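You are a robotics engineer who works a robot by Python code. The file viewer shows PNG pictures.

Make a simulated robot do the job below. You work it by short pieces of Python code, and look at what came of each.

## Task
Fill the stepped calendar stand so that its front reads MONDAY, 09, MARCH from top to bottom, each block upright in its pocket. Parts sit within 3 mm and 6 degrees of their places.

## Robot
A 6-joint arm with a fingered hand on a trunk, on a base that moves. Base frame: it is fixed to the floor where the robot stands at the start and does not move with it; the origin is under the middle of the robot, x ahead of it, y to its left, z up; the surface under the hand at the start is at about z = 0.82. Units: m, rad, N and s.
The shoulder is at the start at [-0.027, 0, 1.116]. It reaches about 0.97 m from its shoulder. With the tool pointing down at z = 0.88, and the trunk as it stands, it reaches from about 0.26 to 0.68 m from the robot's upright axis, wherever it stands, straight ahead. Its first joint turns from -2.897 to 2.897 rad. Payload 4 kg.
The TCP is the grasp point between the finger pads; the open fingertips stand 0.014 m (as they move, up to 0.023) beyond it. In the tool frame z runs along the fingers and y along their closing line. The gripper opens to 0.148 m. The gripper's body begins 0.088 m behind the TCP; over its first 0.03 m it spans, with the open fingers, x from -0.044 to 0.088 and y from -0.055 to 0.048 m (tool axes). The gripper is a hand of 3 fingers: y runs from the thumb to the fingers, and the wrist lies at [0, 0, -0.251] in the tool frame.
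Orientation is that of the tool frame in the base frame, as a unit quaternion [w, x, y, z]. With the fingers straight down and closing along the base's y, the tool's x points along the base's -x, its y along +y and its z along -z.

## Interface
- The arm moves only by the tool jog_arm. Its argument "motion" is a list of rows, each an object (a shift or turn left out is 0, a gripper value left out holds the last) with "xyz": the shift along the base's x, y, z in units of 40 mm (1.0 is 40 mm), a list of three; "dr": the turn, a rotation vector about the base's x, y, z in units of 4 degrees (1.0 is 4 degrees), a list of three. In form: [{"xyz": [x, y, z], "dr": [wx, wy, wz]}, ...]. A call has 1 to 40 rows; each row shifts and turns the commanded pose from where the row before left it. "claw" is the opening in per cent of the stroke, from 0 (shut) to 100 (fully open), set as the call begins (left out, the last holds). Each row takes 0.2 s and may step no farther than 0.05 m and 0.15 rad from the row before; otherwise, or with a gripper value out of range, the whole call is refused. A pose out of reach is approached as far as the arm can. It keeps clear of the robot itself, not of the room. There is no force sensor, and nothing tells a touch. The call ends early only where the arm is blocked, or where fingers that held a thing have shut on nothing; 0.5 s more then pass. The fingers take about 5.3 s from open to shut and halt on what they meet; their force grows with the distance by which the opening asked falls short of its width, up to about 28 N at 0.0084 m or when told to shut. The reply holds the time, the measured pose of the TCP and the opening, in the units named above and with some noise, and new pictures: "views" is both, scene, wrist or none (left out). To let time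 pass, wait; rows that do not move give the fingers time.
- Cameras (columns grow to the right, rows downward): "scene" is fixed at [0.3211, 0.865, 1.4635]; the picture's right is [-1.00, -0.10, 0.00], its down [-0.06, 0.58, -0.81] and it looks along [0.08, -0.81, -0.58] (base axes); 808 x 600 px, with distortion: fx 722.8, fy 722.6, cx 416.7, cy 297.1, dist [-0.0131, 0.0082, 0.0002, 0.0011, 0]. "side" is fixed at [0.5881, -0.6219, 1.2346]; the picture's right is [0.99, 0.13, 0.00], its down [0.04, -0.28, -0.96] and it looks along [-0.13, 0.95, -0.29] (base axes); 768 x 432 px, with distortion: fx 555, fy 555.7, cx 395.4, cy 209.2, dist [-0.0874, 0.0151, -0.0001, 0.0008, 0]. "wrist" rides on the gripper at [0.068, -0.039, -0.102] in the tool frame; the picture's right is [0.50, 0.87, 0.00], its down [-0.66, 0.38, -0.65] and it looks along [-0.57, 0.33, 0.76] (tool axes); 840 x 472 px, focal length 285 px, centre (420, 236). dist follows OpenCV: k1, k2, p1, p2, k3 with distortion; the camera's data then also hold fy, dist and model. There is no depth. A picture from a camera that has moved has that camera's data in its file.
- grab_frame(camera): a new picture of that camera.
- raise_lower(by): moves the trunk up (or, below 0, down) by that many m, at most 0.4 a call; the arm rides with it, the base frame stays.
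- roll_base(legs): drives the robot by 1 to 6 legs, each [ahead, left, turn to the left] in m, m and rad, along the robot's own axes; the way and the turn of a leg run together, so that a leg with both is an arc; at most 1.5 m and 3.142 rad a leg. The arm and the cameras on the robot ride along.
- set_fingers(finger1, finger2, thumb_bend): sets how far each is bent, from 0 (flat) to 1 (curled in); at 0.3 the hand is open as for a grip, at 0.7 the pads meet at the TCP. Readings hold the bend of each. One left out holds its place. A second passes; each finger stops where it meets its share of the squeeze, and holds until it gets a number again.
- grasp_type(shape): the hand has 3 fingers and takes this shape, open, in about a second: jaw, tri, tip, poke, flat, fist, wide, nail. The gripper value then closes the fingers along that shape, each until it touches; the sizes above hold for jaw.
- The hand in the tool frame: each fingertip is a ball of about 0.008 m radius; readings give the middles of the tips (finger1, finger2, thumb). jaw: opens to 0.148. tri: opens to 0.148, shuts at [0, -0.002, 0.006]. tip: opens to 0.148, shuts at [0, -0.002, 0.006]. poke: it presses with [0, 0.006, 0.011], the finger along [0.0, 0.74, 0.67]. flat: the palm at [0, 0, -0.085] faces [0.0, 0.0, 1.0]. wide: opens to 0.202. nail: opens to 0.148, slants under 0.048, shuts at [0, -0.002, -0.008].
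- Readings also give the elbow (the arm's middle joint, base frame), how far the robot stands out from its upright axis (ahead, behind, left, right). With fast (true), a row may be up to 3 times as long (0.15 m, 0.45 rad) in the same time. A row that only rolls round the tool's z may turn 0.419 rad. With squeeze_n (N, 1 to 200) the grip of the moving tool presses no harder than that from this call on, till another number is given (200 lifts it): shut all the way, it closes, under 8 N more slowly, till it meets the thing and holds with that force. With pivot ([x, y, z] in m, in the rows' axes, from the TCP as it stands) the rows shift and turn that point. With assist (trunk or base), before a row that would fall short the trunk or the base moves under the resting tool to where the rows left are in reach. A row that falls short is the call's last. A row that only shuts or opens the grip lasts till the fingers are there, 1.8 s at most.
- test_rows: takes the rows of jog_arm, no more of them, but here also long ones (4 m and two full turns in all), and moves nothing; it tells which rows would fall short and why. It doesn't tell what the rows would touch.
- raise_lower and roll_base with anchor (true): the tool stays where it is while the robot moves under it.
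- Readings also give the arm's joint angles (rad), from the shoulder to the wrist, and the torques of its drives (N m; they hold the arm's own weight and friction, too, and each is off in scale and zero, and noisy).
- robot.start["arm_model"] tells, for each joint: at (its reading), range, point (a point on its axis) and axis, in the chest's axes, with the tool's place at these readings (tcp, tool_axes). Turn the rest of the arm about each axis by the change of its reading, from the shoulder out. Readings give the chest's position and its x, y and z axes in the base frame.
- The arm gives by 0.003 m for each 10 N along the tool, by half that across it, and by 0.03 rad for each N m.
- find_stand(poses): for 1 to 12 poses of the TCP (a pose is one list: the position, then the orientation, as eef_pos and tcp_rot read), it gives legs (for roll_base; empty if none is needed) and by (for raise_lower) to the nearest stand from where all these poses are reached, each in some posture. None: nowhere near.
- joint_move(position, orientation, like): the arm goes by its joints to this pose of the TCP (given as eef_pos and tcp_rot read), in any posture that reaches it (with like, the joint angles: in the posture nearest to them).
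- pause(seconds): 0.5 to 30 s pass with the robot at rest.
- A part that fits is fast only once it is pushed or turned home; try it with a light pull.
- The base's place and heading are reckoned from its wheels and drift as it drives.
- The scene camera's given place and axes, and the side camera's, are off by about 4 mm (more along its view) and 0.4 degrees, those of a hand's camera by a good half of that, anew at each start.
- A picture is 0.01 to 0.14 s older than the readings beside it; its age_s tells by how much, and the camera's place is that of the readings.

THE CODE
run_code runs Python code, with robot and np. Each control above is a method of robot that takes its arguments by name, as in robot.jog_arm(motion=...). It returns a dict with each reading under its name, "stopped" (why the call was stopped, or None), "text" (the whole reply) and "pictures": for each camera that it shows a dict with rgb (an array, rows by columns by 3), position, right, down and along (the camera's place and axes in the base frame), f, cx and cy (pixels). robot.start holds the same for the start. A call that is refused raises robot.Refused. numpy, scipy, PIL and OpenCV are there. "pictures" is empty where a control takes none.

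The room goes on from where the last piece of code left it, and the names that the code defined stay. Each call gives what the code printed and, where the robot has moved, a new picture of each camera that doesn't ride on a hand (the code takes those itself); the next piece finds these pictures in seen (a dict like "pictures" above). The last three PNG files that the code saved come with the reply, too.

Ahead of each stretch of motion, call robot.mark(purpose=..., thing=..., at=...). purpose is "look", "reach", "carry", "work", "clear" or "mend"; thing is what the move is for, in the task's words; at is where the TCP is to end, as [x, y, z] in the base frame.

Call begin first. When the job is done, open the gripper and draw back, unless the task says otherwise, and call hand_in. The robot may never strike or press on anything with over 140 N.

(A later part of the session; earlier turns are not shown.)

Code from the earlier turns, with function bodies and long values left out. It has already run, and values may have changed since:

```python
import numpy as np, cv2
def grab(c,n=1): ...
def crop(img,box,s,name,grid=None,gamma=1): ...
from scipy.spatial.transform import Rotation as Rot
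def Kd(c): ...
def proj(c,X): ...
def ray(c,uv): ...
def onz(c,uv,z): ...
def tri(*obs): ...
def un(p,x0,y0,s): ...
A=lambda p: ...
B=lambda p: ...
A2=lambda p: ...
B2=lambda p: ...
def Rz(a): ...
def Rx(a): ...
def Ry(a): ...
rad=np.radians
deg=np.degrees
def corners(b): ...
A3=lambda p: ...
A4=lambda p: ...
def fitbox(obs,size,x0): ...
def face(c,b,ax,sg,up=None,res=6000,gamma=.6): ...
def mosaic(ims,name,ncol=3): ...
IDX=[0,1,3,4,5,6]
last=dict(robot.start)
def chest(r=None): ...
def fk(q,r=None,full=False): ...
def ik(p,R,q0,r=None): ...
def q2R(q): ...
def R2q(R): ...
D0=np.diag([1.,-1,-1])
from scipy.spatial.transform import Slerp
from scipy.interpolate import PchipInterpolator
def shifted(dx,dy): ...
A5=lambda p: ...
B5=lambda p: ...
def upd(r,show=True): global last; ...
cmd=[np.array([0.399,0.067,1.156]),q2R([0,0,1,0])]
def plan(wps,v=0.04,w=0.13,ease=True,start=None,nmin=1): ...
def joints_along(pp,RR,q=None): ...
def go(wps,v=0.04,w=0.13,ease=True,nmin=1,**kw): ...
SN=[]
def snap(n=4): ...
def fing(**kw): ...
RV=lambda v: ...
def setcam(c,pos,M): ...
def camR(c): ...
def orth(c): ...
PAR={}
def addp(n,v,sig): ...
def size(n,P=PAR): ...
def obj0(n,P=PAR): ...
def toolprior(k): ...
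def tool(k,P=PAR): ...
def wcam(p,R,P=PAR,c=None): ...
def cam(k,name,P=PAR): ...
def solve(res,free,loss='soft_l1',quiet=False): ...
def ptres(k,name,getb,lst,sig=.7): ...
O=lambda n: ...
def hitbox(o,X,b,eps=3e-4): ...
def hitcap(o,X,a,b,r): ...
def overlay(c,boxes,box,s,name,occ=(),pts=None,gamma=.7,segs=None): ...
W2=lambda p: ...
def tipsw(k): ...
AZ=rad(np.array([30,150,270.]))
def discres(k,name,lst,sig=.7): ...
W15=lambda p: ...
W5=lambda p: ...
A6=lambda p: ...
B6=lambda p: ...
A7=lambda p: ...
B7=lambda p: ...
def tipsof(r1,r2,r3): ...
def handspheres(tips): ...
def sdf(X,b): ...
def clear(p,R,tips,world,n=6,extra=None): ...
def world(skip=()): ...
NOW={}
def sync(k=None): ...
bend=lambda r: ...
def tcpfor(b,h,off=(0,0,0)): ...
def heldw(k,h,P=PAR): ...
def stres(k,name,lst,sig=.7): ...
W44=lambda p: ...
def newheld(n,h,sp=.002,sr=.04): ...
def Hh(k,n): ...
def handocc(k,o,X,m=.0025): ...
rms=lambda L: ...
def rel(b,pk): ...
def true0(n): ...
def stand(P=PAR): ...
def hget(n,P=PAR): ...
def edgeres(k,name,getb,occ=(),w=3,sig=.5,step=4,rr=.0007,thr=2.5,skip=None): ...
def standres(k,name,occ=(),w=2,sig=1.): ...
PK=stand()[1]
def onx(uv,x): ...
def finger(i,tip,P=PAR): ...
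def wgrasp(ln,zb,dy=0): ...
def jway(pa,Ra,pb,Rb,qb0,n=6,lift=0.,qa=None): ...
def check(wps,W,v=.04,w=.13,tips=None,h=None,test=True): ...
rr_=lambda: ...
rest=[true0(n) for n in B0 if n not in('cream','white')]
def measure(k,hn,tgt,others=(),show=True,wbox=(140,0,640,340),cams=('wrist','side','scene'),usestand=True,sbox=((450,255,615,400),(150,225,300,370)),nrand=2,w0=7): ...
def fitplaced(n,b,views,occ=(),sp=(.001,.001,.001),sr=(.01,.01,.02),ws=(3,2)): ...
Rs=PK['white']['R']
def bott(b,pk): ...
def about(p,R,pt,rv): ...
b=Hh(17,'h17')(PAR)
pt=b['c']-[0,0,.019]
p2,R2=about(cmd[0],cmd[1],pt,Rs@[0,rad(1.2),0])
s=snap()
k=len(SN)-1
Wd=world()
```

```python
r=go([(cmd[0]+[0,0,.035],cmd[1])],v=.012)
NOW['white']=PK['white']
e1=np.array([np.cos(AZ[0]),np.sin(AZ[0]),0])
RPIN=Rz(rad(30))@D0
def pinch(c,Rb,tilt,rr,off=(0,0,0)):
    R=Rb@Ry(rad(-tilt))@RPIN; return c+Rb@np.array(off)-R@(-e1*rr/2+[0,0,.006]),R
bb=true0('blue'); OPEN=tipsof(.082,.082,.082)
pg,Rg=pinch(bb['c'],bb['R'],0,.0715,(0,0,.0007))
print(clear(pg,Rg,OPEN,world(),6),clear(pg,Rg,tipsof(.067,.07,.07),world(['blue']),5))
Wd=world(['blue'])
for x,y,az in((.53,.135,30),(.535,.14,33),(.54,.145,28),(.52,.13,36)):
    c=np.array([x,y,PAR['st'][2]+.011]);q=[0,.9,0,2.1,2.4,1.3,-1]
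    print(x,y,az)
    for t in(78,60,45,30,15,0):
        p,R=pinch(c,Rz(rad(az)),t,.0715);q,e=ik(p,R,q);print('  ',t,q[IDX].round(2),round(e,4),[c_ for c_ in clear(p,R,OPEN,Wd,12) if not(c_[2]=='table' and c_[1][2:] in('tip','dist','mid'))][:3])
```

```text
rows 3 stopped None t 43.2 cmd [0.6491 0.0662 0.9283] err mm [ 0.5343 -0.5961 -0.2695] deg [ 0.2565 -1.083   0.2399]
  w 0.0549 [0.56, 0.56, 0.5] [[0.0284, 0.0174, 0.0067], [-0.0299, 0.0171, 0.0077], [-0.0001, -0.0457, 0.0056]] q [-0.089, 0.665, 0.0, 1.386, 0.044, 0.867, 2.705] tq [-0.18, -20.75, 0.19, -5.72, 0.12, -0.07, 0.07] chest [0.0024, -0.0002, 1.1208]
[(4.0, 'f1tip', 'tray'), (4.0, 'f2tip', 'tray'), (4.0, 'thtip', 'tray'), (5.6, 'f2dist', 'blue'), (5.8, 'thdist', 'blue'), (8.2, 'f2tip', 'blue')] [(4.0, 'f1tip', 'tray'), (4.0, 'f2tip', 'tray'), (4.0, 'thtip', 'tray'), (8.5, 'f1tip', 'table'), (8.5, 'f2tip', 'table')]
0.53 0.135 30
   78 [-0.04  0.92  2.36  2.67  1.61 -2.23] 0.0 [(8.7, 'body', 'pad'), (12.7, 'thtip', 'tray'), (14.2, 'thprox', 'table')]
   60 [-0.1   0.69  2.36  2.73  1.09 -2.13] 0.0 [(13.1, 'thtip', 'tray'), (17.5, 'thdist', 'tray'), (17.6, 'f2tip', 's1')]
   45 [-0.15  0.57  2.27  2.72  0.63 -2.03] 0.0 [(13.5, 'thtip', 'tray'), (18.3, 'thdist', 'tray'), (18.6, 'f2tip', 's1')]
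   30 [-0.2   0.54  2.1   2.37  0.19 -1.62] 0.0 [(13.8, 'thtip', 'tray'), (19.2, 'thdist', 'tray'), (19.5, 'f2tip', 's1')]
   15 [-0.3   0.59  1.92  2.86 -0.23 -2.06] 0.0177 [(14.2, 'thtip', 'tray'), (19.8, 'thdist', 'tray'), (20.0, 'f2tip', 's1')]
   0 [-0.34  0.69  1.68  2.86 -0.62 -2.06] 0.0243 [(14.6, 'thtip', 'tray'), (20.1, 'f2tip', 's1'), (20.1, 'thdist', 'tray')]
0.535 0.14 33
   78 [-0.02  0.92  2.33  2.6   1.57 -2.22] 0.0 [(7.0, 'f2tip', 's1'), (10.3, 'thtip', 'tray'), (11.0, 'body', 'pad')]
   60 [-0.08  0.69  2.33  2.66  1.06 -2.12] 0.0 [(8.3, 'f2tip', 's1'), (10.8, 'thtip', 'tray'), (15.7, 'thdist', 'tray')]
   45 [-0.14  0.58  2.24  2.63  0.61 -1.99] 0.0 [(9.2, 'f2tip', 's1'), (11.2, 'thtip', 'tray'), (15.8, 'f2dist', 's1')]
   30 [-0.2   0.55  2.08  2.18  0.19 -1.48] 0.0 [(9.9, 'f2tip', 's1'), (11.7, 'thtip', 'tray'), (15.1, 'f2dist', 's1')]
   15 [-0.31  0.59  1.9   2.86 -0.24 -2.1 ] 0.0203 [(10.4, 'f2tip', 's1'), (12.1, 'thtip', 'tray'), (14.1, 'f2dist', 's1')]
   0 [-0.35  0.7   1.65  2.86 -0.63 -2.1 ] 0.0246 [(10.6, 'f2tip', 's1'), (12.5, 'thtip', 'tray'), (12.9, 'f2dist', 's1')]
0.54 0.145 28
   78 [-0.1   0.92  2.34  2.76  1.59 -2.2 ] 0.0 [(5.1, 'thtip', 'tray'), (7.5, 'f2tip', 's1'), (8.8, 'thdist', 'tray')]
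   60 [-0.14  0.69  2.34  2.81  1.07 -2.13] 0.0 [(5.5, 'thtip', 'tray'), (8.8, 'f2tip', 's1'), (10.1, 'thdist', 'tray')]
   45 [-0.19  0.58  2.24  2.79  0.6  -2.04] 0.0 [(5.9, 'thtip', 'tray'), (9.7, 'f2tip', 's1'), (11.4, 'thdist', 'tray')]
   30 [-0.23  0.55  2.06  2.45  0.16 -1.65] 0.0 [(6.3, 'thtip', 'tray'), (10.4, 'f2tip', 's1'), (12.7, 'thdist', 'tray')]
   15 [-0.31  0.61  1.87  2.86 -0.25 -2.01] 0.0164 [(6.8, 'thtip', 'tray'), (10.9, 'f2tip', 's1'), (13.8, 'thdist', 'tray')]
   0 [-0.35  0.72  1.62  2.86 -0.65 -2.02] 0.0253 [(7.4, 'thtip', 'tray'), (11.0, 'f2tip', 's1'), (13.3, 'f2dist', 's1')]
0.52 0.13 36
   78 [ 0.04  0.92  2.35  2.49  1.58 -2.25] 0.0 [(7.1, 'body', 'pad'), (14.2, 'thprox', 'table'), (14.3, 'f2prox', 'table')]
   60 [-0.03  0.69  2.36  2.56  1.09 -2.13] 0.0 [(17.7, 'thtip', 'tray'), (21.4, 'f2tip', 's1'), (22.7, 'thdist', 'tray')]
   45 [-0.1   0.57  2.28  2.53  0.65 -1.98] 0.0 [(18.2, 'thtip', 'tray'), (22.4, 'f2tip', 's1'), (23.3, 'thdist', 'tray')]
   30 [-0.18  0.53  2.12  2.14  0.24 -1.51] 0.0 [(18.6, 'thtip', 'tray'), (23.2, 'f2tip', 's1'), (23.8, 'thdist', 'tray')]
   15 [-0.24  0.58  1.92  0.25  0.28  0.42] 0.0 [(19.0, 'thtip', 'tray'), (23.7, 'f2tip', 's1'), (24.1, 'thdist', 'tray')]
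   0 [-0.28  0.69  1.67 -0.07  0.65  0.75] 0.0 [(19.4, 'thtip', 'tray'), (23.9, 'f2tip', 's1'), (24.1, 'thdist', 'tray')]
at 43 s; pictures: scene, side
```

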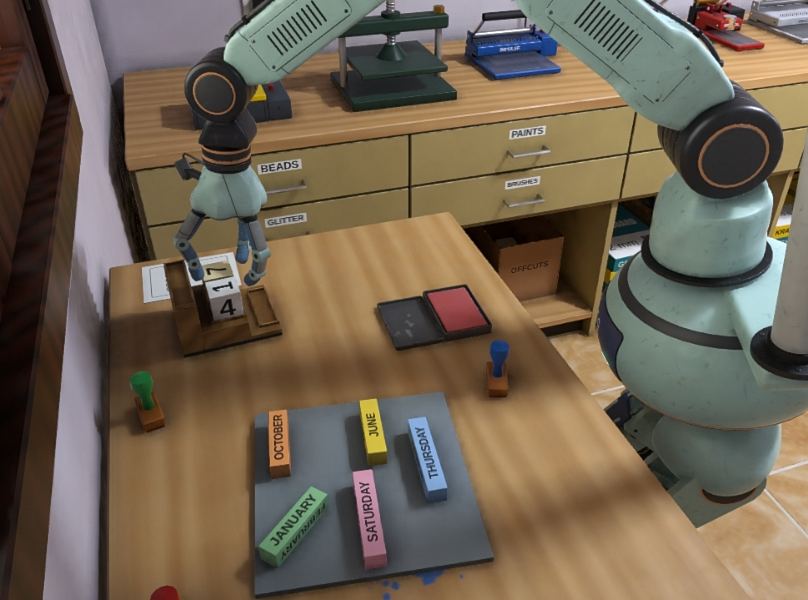

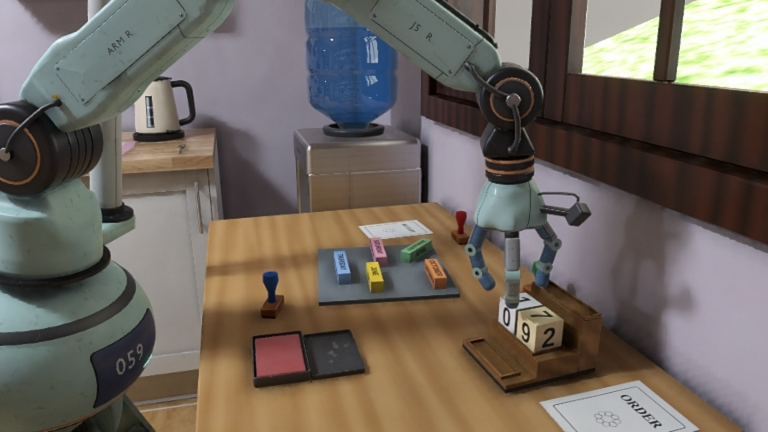

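```python
def plan(wps,v=0.04,w=0.13,ease=True,start=None,nmin=1,wq=.24):
    st=start or cmd
    Ps=np.array([st[0]]+[np.array(p,float) for p,R in wps]); Rs_=[st[1]]+[R for p,R in wps]
    d=[max(np.linalg.norm(Ps[i+1]-Ps[i])/v,Rot.from_matrix(Rs_[i+1]@Rs_[i].T).magnitude()/w,1e-3) for i in range(len(wps))]
    t=np.r_[0,np.cumsum(d)]; fp=PchipInterpolator(t,Ps); fr=Slerp(t,Rot.from_matrix(Rs_))
    td=np.linspace(0,t[-1],int(t[-1]*3)+3); cost=np.diff(td)
    if t[-1]>4:
        J=joints_along(fp(td),fr(td).as_matrix()); cost=np.maximum(cost,np.abs(np.diff(J[:,:6],axis=0)).max(1)/wq)
    u=np.r_[0,np.cumsum(cost)]
    n=max(nmin,int(np.ceil(u[-1]-1e-6)))
    while True:
        wt=np.ones(n)
        if ease and n>=4: wt[0]=.5;wt[-1]=.4;wt[-2]=.8
        s=np.interp(np.r_[0,np.cumsum(wt)]/wt.sum()*u[-1],u,td)
        pp=fp(s);RR=fr(s).as_matrix()
        dp=np.diff(pp,axis=0);dr=np.array([Rot.from_matrix(RR[i+1]@RR[i].T).as_rotvec() for i in range(n)])
        if np.linalg.norm(dp,axis=1).max()<=min(.049,v*1.25) and np.linalg.norm(dr,axis=1).max()<=min(.148,w*1.15): break
        n+=1
    rows=[{'xyz':(a/.04).tolist(),'dr':(deg(b)/4).tolist()} for a,b in zip(dp,dr)]
    return rows,pp,RR
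sl=Slerp([0,1],Rot.from_matrix([cmd[1],Rg]))
wps=[(np.array([.60,.11,.945]),sl(.2).as_matrix()),(np.array([.45,.26,.925]),sl(.8).as_matrix()),(pg+[0,0,.035],Rg)]
J=check(wps,world(),tips=OPEN,v=.03)
robot.mark(purpose='reach',thing='MONDAY block',at=pg.round(4).tolist())
r=go(wps,v=.03,claw=100)
s=snap();k=len(SN)-1
measure(k,None,None,others=rest,usestand=False,wbox=(0,0,840,472),sbox=((280,190,440,310),(330,370,490,520)),nrand=0)
```

```text
rows 15 max dq [0.0572 0.0459 0.0643 0.024  0.0368 0.1066 0.    ] end [-0.722   0.5298  1.9042 -0.1634  0.6076  1.5923  0.    ] ikerr 2.5536995249056748e-09
[13.6, 18.5, 27.5, 40.1, 39.0, 36.6, 40.2, 56.9, 77.9, 80.6, 74.5, 64.1, 56.9, 42.5, 26.0, 21.7] (13.6, 'thtip', 'topB')
every row is in reach
fingertips at the last pose, as now bent (base frame): [[0.427, 0.324, 0.874], [0.388, 0.281, 0.873], [0.361, 0.345, 0.875]]
rows 15 stopped None t 46.7 cmd [0.3946 0.3143 0.8809] err mm [-0.0287 -1.1018 -2.9194] deg [0.6293 0.2774 0.2146]
  w 0.1476 [0.3, 0.3, 0.3] [[0.0714, 0.0413, 0.0058], [-0.0714, 0.042, 0.0057], [0.0002, -0.0814, 0.0053]] q [-0.712, 0.527, 0.0, 1.915, -0.145, 0.593, 1.564] tq [-1.12, -17.8, 0.28, -3.59, 0.14, -0.14, 0.04] chest [0.0024, -0.0002, 1.1208]
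snap 20
score 138 of 201 [-0.9527 -1.4811 -0.4856]
score 220 of 238 [-0.42   -2.4608 -2.0386]
score 220 of 238 [-0.412  -2.4628 -2.0344]
held [] others [(86, 0.21), (16, 0.34), (55, 0.35), (27, 0.28), (54, 0.41)] tool-cmd [-0.412  -2.4628 -2.0344] [0.5588 0.2555 0.1348]
at 47 s; pictures: scene, side, a.png, b.png
```

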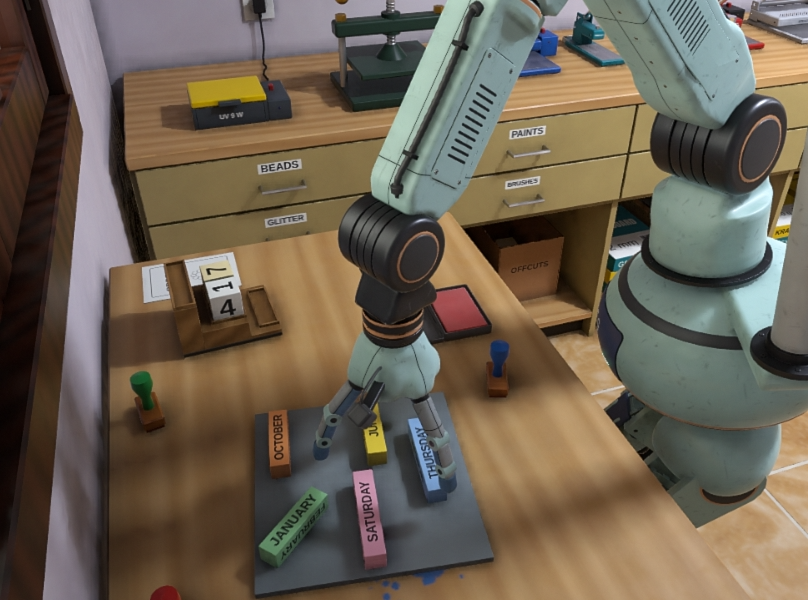

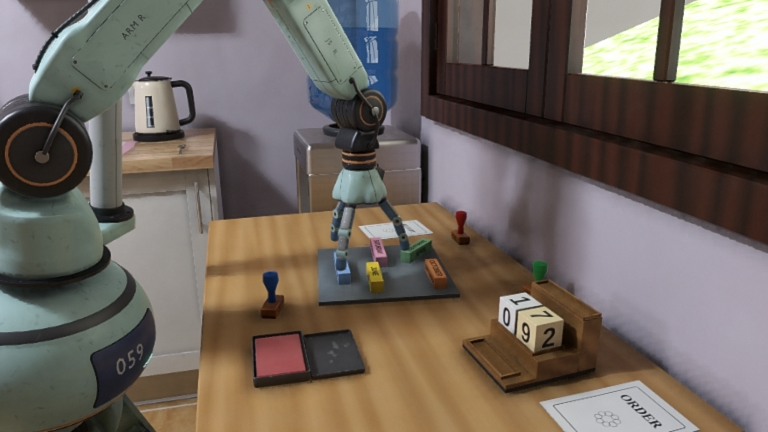

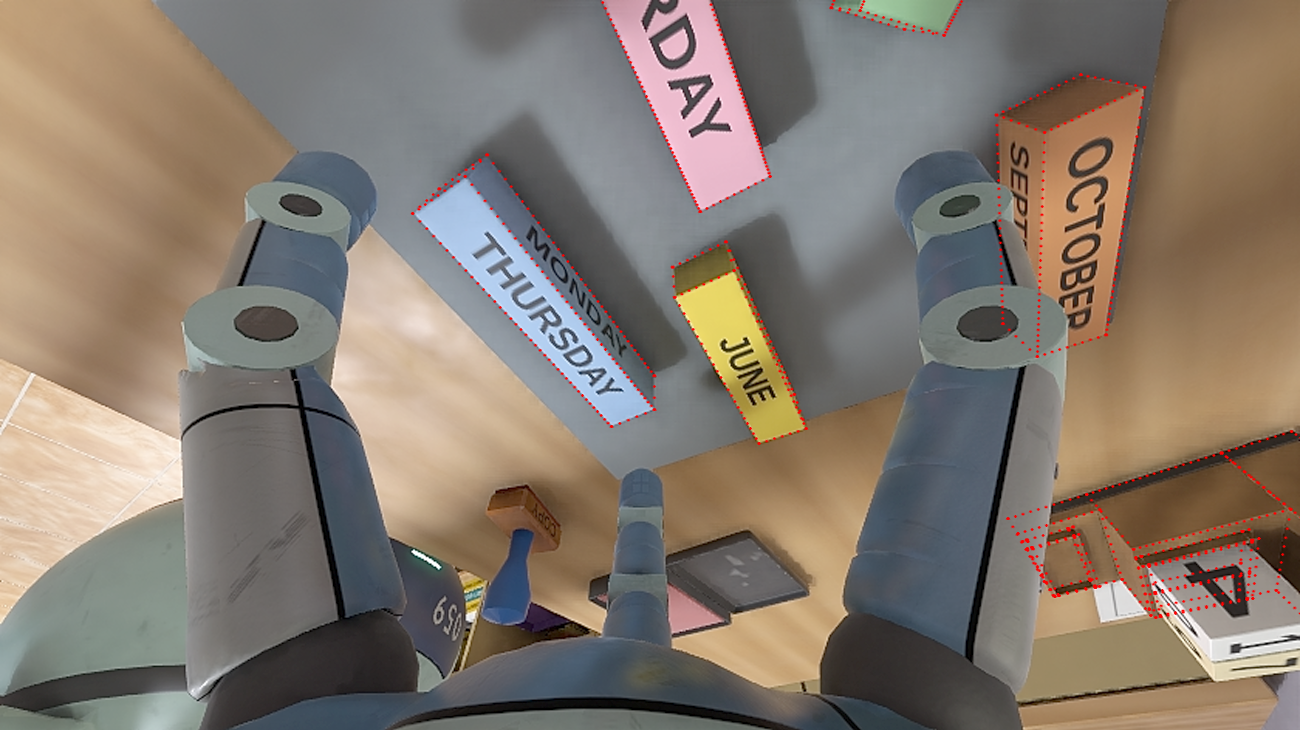

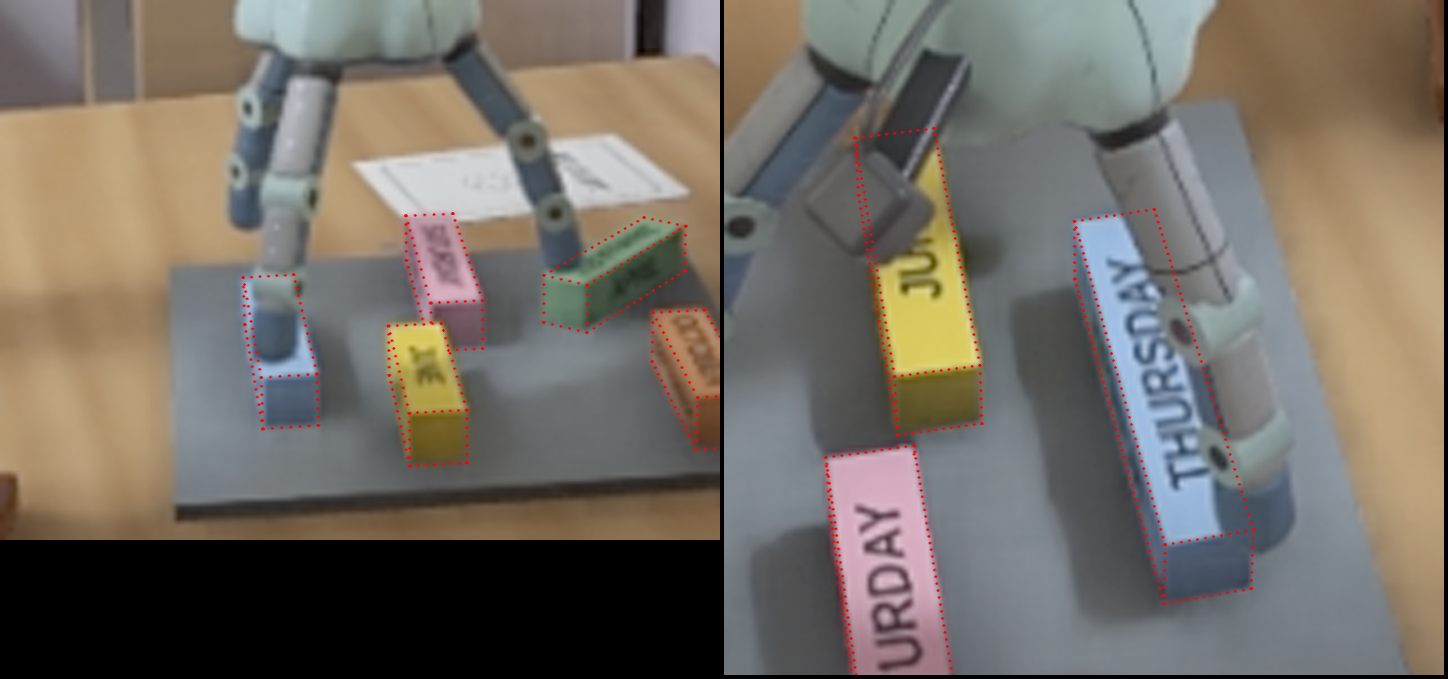

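```python
sync(20)
r=go([(pg,Rg)],v=.012,claw=96)
def claw(c,**kw):
    r=upd(robot.jog_arm(motion=[{'xyz':[0,0,0]}],claw=c,**kw),False); print('claw',r['stopped'],r['clock'],r['width'],r['fingertips'],rr_(),r['joint torques']); return r
r=claw(79)
s=snap();k=len(SN)-1
def inhand(b,n,Rfix=np.eye(3)): p,R=cmd; return dict(c=R.T@(b['c']-p),R=R.T@b['R']@Rfix,s=b['s'],n=n)
newheld('h21',inhand(bb,'blue'),.0015,.04)
rest=[true0(n) for n in('green','yellow','pink','orange')]
measure(k,'h21',bb,others=rest,usestand=False,wbox=(120,0,620,380),sbox=((280,190,440,310),(330,370,490,520)),nrand=0)
h=hget('h21'); print((np.array(last['fingertips'])-h['c'])@h['R'])
```

```text
rows 3 stopped None t 47.7 cmd [0.3946 0.3143 0.8459] err mm [-0.7287  1.6982 -1.2194] deg [0.071  0.4069 0.0634]
  w 0.1421 [0.32, 0.32, 0.32] [[0.0677, 0.0399, 0.0056], [-0.0672, 0.0389, 0.0057], [0.0, -0.0793, 0.0061]] q [-0.716, 0.606, 0.0, 1.897, -0.169, 0.543, 1.595] tq [-2.03, -18.66, 0.15, -3.08, 0.06, -0.13, 0.14] chest [0.0024, -0.0002, 1.1208]
claw None 48.8 0.1059 [[0.0387, 0.022, 0.0081], [-0.0536, 0.0393, 0.0073], [-0.0001, -0.068, 0.0071]] [0.0445, 0.0665, 0.068] [-1.46, -17.78, 0.19, -3.65, 0.08, -0.17, 0.01]
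snap 21
score 217 of 303 [-0.7453  1.4583  1.2637] offset mm [ 0.7824 -0.1536  1.33  ] deg [ 1.5644 -2.8773  2.3588]
score 217 of 303 [-0.7452  1.4585  1.2643] offset mm [ 0.7825 -0.1541  1.3314] deg [ 1.5637 -2.8758  2.359 ]
score 218 of 301 [-0.749   1.4633  1.2475] offset mm [ 0.6928 -0.0316  0.9566] deg [ 1.0148 -3.4528  2.7436]
held [(42, 1.18), (16, 2.11), (31, 0.92)] others [(18, 0.81), (61, 0.42), (30, 0.47), (103, 0.52)] tool-cmd [-0.749   1.4633  1.2475] [ 0.1309  0.3875 -0.0237]
BEST offset mm [ 0.6928 -0.0316  0.9566] deg [ 1.0148 -3.4528  2.7436] in hand [ 0.      0.002   0.0005 -0.0214  0.0638 -0.0485]
[[ 0.079  -0.0019 -0.0061]
 [ 0.0051 -0.0595  0.0002]
 [ 0.0036  0.0604 -0.0009]]
at 49 s; pictures: scene, side, a.png, b.png
```

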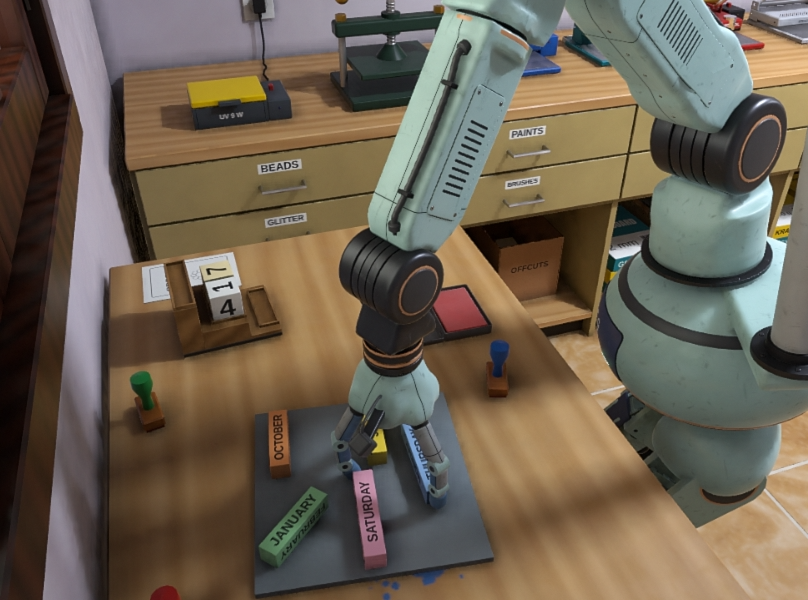

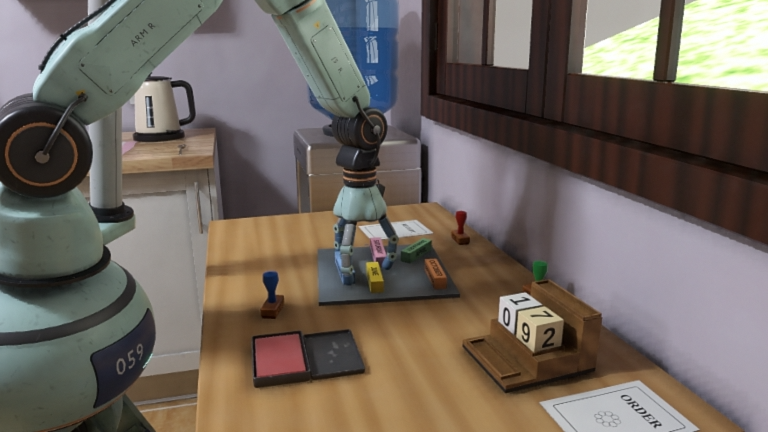

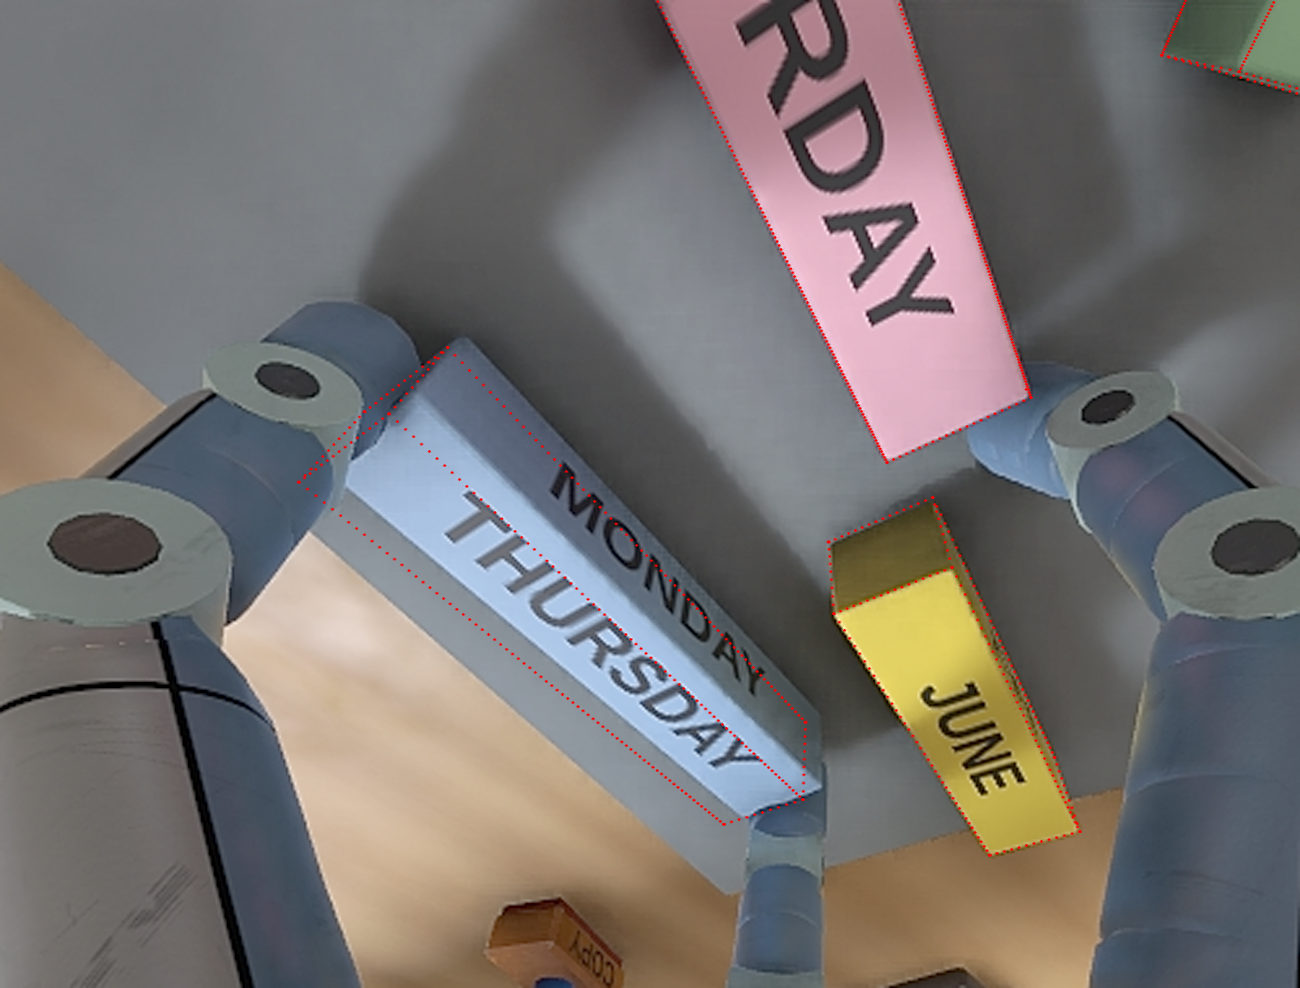

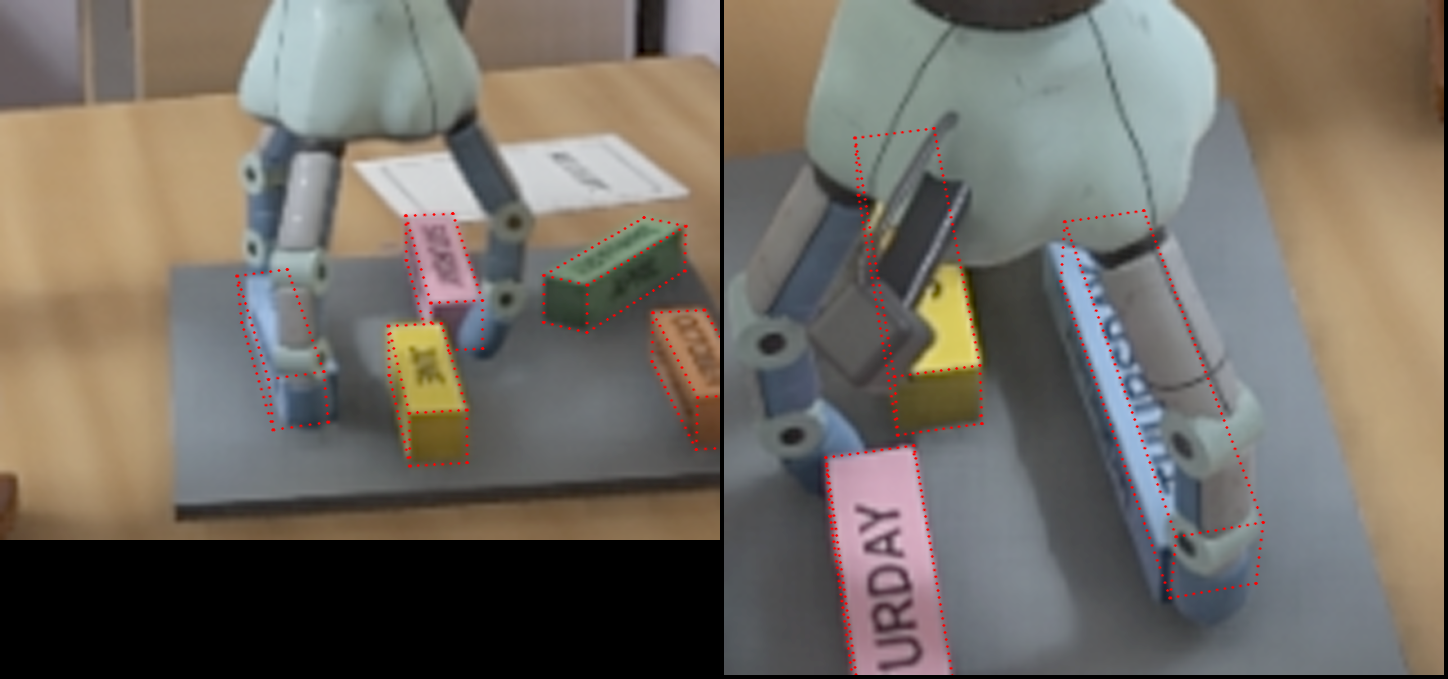

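```python
def frompinch(n,tilt=0,off=(0,0,0)):
    T=np.array(last['fingertips']); y=T[2]-T[1];y/=np.linalg.norm(y); z=np.array([0,0,-1.]);z-=y*(y@z);z/=np.linalg.norm(z); R=np.c_[np.cross(y,z),y,z]@Ry(rad(tilt))
    return dict(c=(T[1]+T[2])/2+R@np.array(off),R=R,s=size(n),n=n)
def fitheld(k,hn,h0,tries=((0,0,0),(0,.002,0),(0,-.002,0),(0,0,.002),(0,0,-.002),(8,0,0),(-8,0,0)),cams=('wrist','side','scene'),occ=()):
    best=None; oc=[dict(b,eps=-.001) for b in list(stand()[0].values())+list(occ)]
    for t,dx,dz in tries:
        newheld(hn,dict(h0,c=h0['c']+h0['R']@[dx,0,dz],R=h0['R']@Ry(rad(t))),.003,.1)
        for w in(6,4,2.5):
            R2=[edgeres(k,c,Hh(k,hn),occ=oc,sig=.6 if w<3 else 1.5,w=w if c=='wrist' else min(w,3)) for c in cams]; solve(R2,[hn],loss='cauchy',quiet=True)
        a=np.concatenate([g(PAR) for g in R2]); sc_=np.exp(-a*a).sum()
        if best is None or sc_>best[0]: best=(sc_,hget(hn),rms(R2))
    newheld(hn,best[1],.001,.03); print('fitheld',round(best[0]),best[2]); print('tips in block frame mm',((np.array(SN[k]['last']['fingertips'])-best[1]['c'])@best[1]['R']*1e3).round(1).tolist()); return best[1]
s=snap();k=len(SN)-1; SN[k]['tp']=tool(21)
print('picture change',np.abs(s['wrist']['rgb'].astype(float)-SN[21]['wrist']['rgb']).mean())
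h=fitheld(k,'h22',frompinch('blue'))
print(*rel(Hh(k,'h22')(PAR),bb))
overlay(cam(k,'wrist'),[Hh(k,'h22')(PAR)]+rest,(120,0,620,380),2.6,'a.png',pts=tipsw(k))
```

```text
snap 22
picture change 0.7504901466236212
fitheld 115 [(95, 0.52), (12, 1.84), (36, 0.55)]
tips in block frame mm [[74.6, -3.1, -1.5], [-0.3, -59.7, 0.1], [-0.2, 60.2, 0.5]]
offset mm [5.2651 0.4154 0.632 ] deg [ 0.1555 -0.3543  3.5358]
at 49 s; pictures: a.png
```

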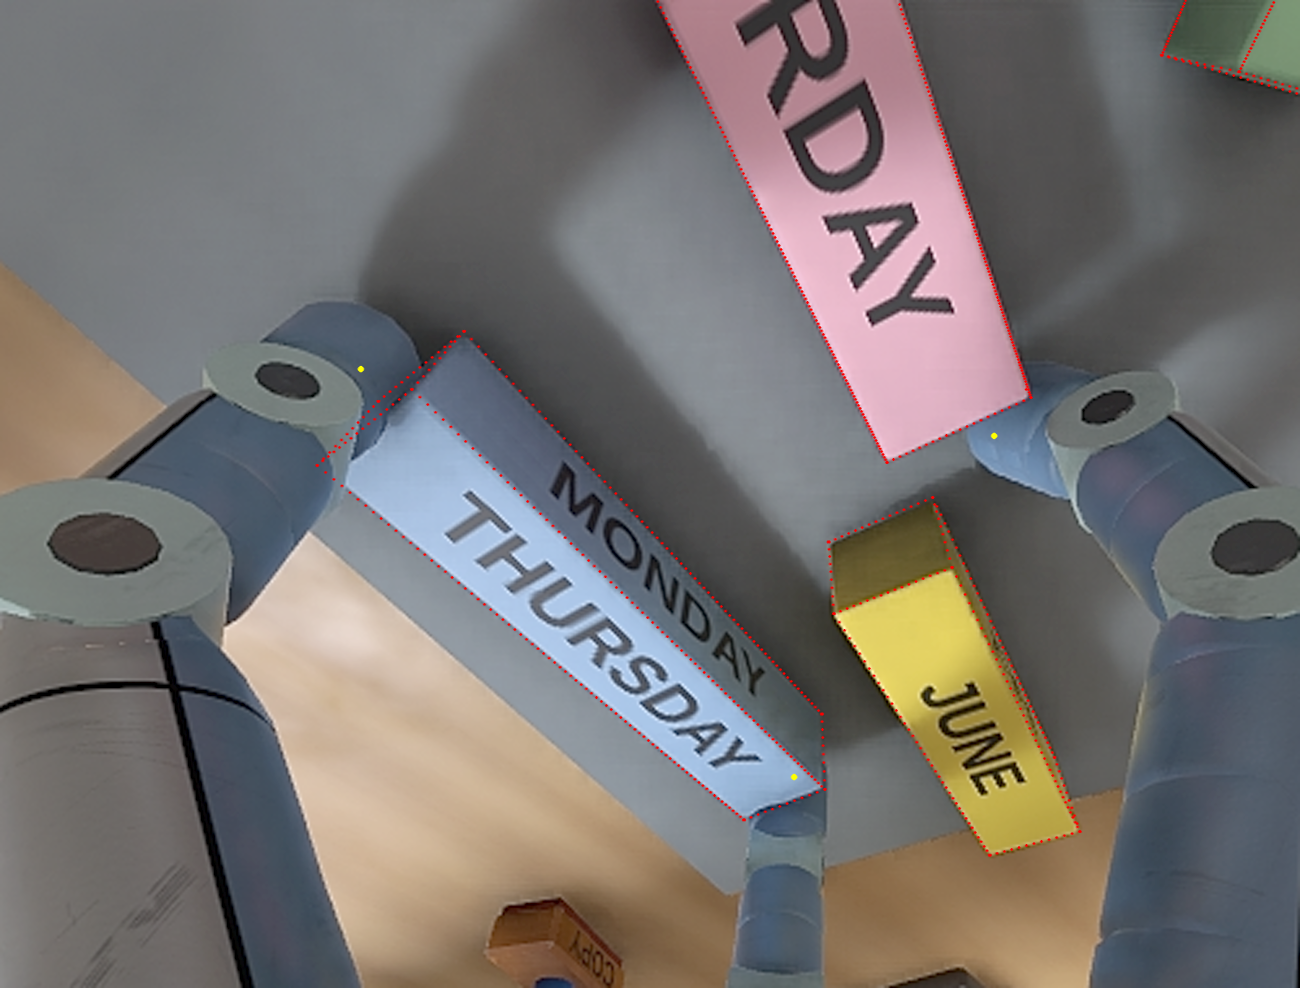

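```python
sync(22); h=hget('h22'); ZTAB=PAR['st'][2]
AZI=38; CI=np.array([.519,.127,ZTAB]); RI=Rz(rad(AZI))
def barpose(c,Rb,tilt): return dict(c=np.array(c,float),R=Rb@Ry(rad(-tilt)))
b0=Hh(22,'h22')(PAR)
wps=[(cmd[0]+[0,0,.035],cmd[1]),tcpfor(barpose([.41,.255,.915],Rz(rad(40)),12),h),tcpfor(barpose([.465,.19,.925],Rz(rad(52)),35),h),tcpfor(barpose([.505,.145,.895],Rz(rad(44)),62),h),tcpfor(barpose(CI+[0,0,.033],RI,78),h)]
J=check(wps,world(['blue']),h=h,v=.03,w=.11);print(J[::3])
```

```text
rows 22 max dq [0.0661 0.1237 0.0653 0.2314 0.1958 0.2567 0.    ] end [ 0.0789  0.8559  2.369   2.4164  1.5238 -2.1748  0.    ] ikerr 1.1868922492266677e-08
[0.9, 4.2, 26.0, 37.1, 46.3, 52.4, 55.7, 57.9, 59.0, 59.7, 60.7, 61.1, 61.1, 61.4, 60.2, 57.6, 54.9, 53.3, 53.7, 53.1, 39.7, 26.2, 18.8] (0.9, 'held', 'tray')
every row is in reach
fingertips at the last pose, as now bent (base frame): [[0.535, 0.136, 0.929], [0.557, 0.08, 0.856], [0.483, 0.175, 0.856]]
[[-0.7155  0.602   1.8993 -0.1674  0.5432  1.5956  0.    ]
 [-0.6997  0.4432  1.9683 -0.1806  0.5486  1.446   0.    ]
 [-0.5347  0.3076  2.1216  0.0109  0.3054  0.8721  0.    ]
 [-0.4269  0.2677  2.198   0.6247  0.1966  0.1145  0.    ]
 [-0.3422  0.2579  2.2402  1.2827  0.2227 -0.6511  0.    ]
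 [-0.211   0.2788  2.3096  1.9114  0.4007 -1.4059  0.    ]
 [-0.022   0.4633  2.4056  2.3102  0.9071 -1.923   0.    ]
 [ 0.0728  0.7982  2.386   2.4108  1.4487 -2.1522  0.    ]]
at 49 s; pictures: scene, side
```

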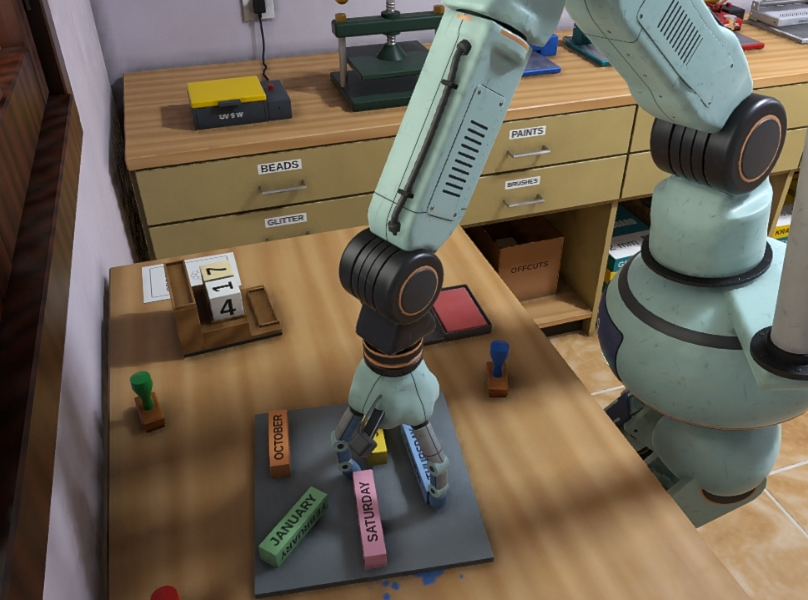

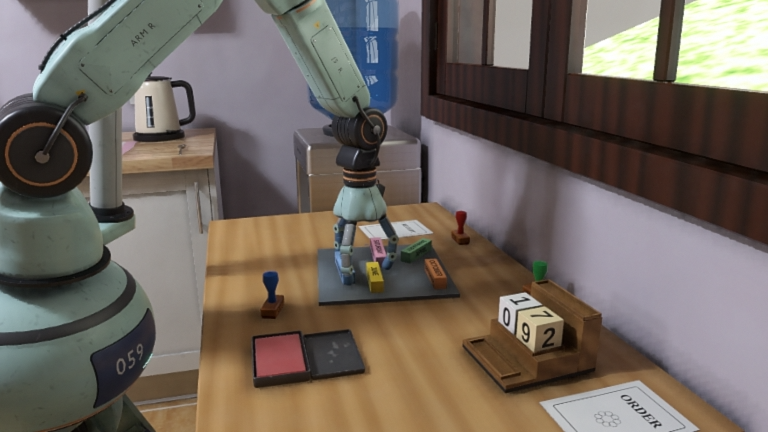

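```python
robot.mark(purpose='carry',thing='MONDAY block',at=tcpfor(barpose(CI+[0,0,.013],RI,78),h)[0].round(4).tolist())
r=go(wps,v=.03,w=.11)
s=snap();k=len(SN)-1
newheld('h23',hget('h22'),.001,.05)
tg=dict(barpose(CI+[0,0,.01085],RI,90),s=size('blue'))
oth=rest+[NOW['cream'],NOW['white']]
measure(k,'h23',tg,others=oth,wbox=(0,0,840,472),sbox=((160,200,560,400),(230,200,530,420)),nrand=1)
print(clear(*tool(k),last['fingertips'],world(['blue']),8))
```

```text
rows 22 stopped None t 53.7 cmd [0.5189 0.1261 0.8876] err mm [2.4387 1.9226 0.5417] deg [-0.0746 -0.44    0.0534]
  w 0.117 [0.42, 0.37, 0.38] [[0.0516, 0.0301, 0.0067], [-0.0597, 0.0374, 0.0061], [-0.0007, -0.0687, 0.0058]] q [0.075, 0.859, 0.0, 2.363, 2.421, 1.527, -2.18] tq [-0.34, -16.83, 0.16, 1.01, -0.02, 1.09, 0.09] chest [0.0025, -0.0002, 1.1208]
snap 23
score 185 of 288 [ 1.0926  1.6598 -0.5504] offset mm [22.1789  0.336  -1.9037] deg [-1.1262 10.6812 -0.2306]
score 185 of 288 [ 1.0931  1.6575 -0.5506] offset mm [22.1783  0.333  -1.905 ] deg [-1.1274 10.6768 -0.2309]
score 185 of 288 [ 1.1124  1.704  -0.546 ] offset mm [22.1642  0.3424 -1.9755] deg [-1.2728 10.0635 -0.344 ]
score 188 of 289 [ 1.1347  1.74   -0.4616] offset mm [22.2935  0.4063 -2.0311] deg [-1.4564  9.7841 -0.4776]
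held [(60, 1.36), (29, 1.58), (53, 1.04)] others [(0, 0), (8, 0.33), (0, 0), (20, 0.55), (20, 0.27), (29, 0.59)] tool-cmd [ 1.1347  1.74   -0.4616] [-0.1434 -0.4736 -0.0242]
BEST offset mm [22.2935  0.4063 -2.0311] deg [-1.4564  9.7841 -0.4776] in hand [ 0.0005  0.0003 -0.0002 -0.0351  0.0201  0.0179]
[(16.7, 'f2tip', 'table'), (17.3, 'f2dist', 'table'), (19.6, 'f2mid', 'table'), (23.0, 'body', 'pad'), (24.1, 'thtip', 'table'), (25.6, 'thdist', 'table'), (27.2, 'f2prox', 'table'), (28.2, 'f2tip', 's1')]
at 54 s; pictures: scene, side, a.png
```

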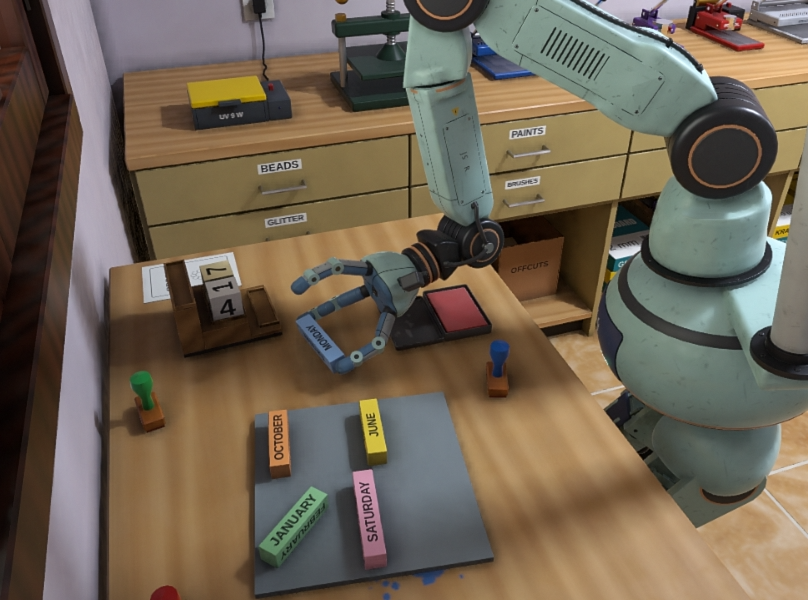

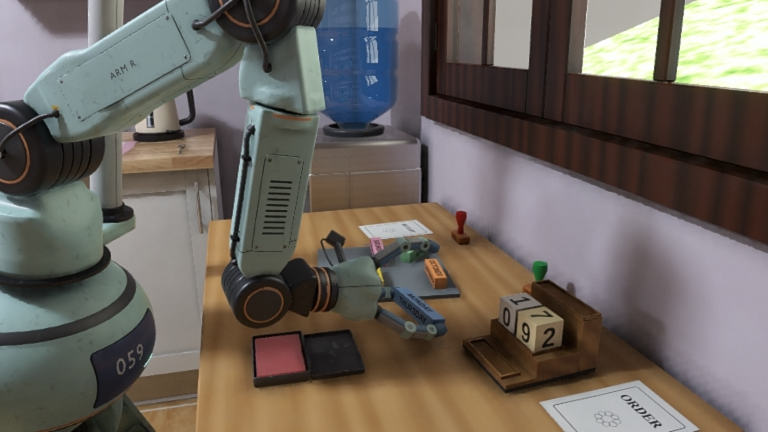

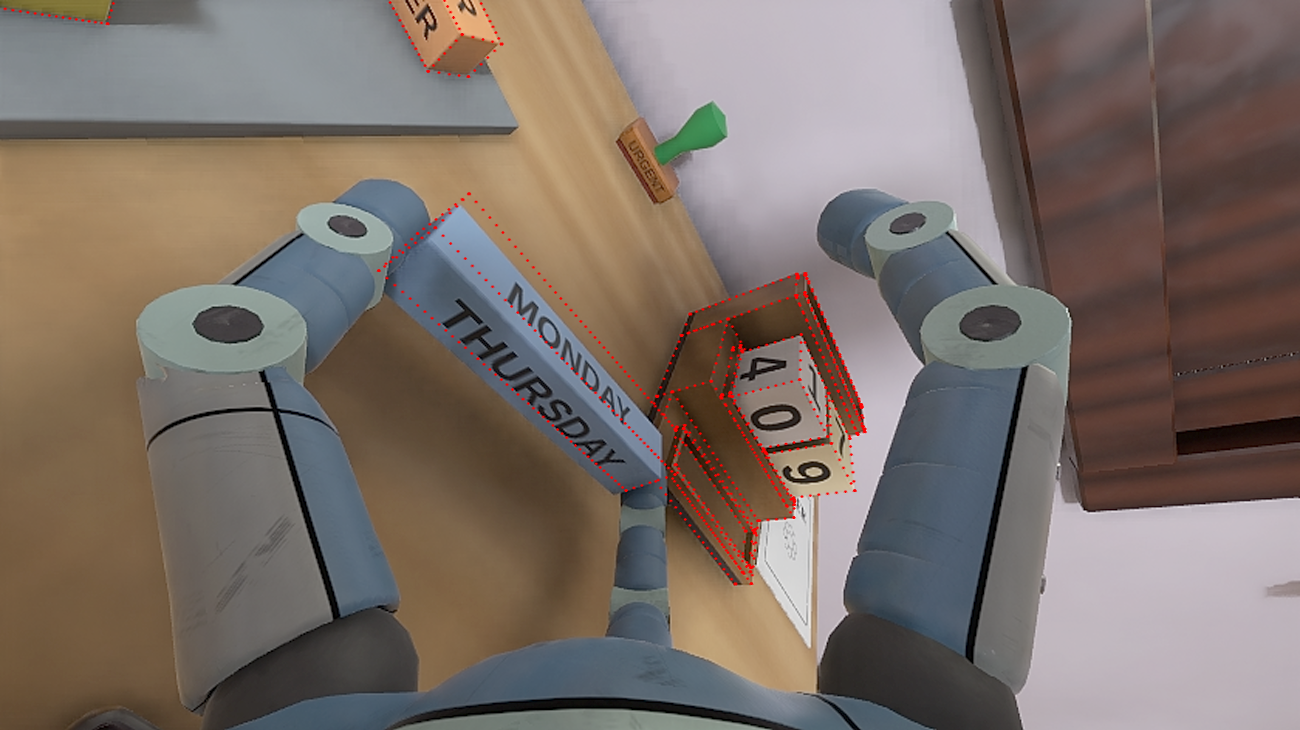

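```python
h=fitheld(23,'h23',frompinch('blue'))
b=Hh(23,'h23')(PAR); print(*rel(b,tg)); print('lowest corners',np.sort(corners(b)[:,2]-ZTAB)[:4]*1e3,'tips',(tipsw(23)[:,2]-ZTAB)*1e3)
overlay(cam(23,'wrist'),[b],(150,60,550,380),3,'a.png',pts=tipsw(23))
overlay(cam(23,'side'),[b],(200,220,480,400),4,'b.png',pts=tipsw(23))
```

```text
fitheld 150 [(94, 0.35), (38, 1.09), (43, 0.62)]
tips in block frame mm [[93.5, -0.1, -2.2], [0.1, -61.0, -0.7], [-0.4, 60.4, 0.6]]
offset mm [18.4678  0.6503  0.21  ] deg [-0.7546 11.5505 -2.4542]
lowest corners [14.2836 18.6271 18.7978 23.1414] tips [120.4384  26.7778  31.4956]
at 54 s; pictures: a.png, b.png
```

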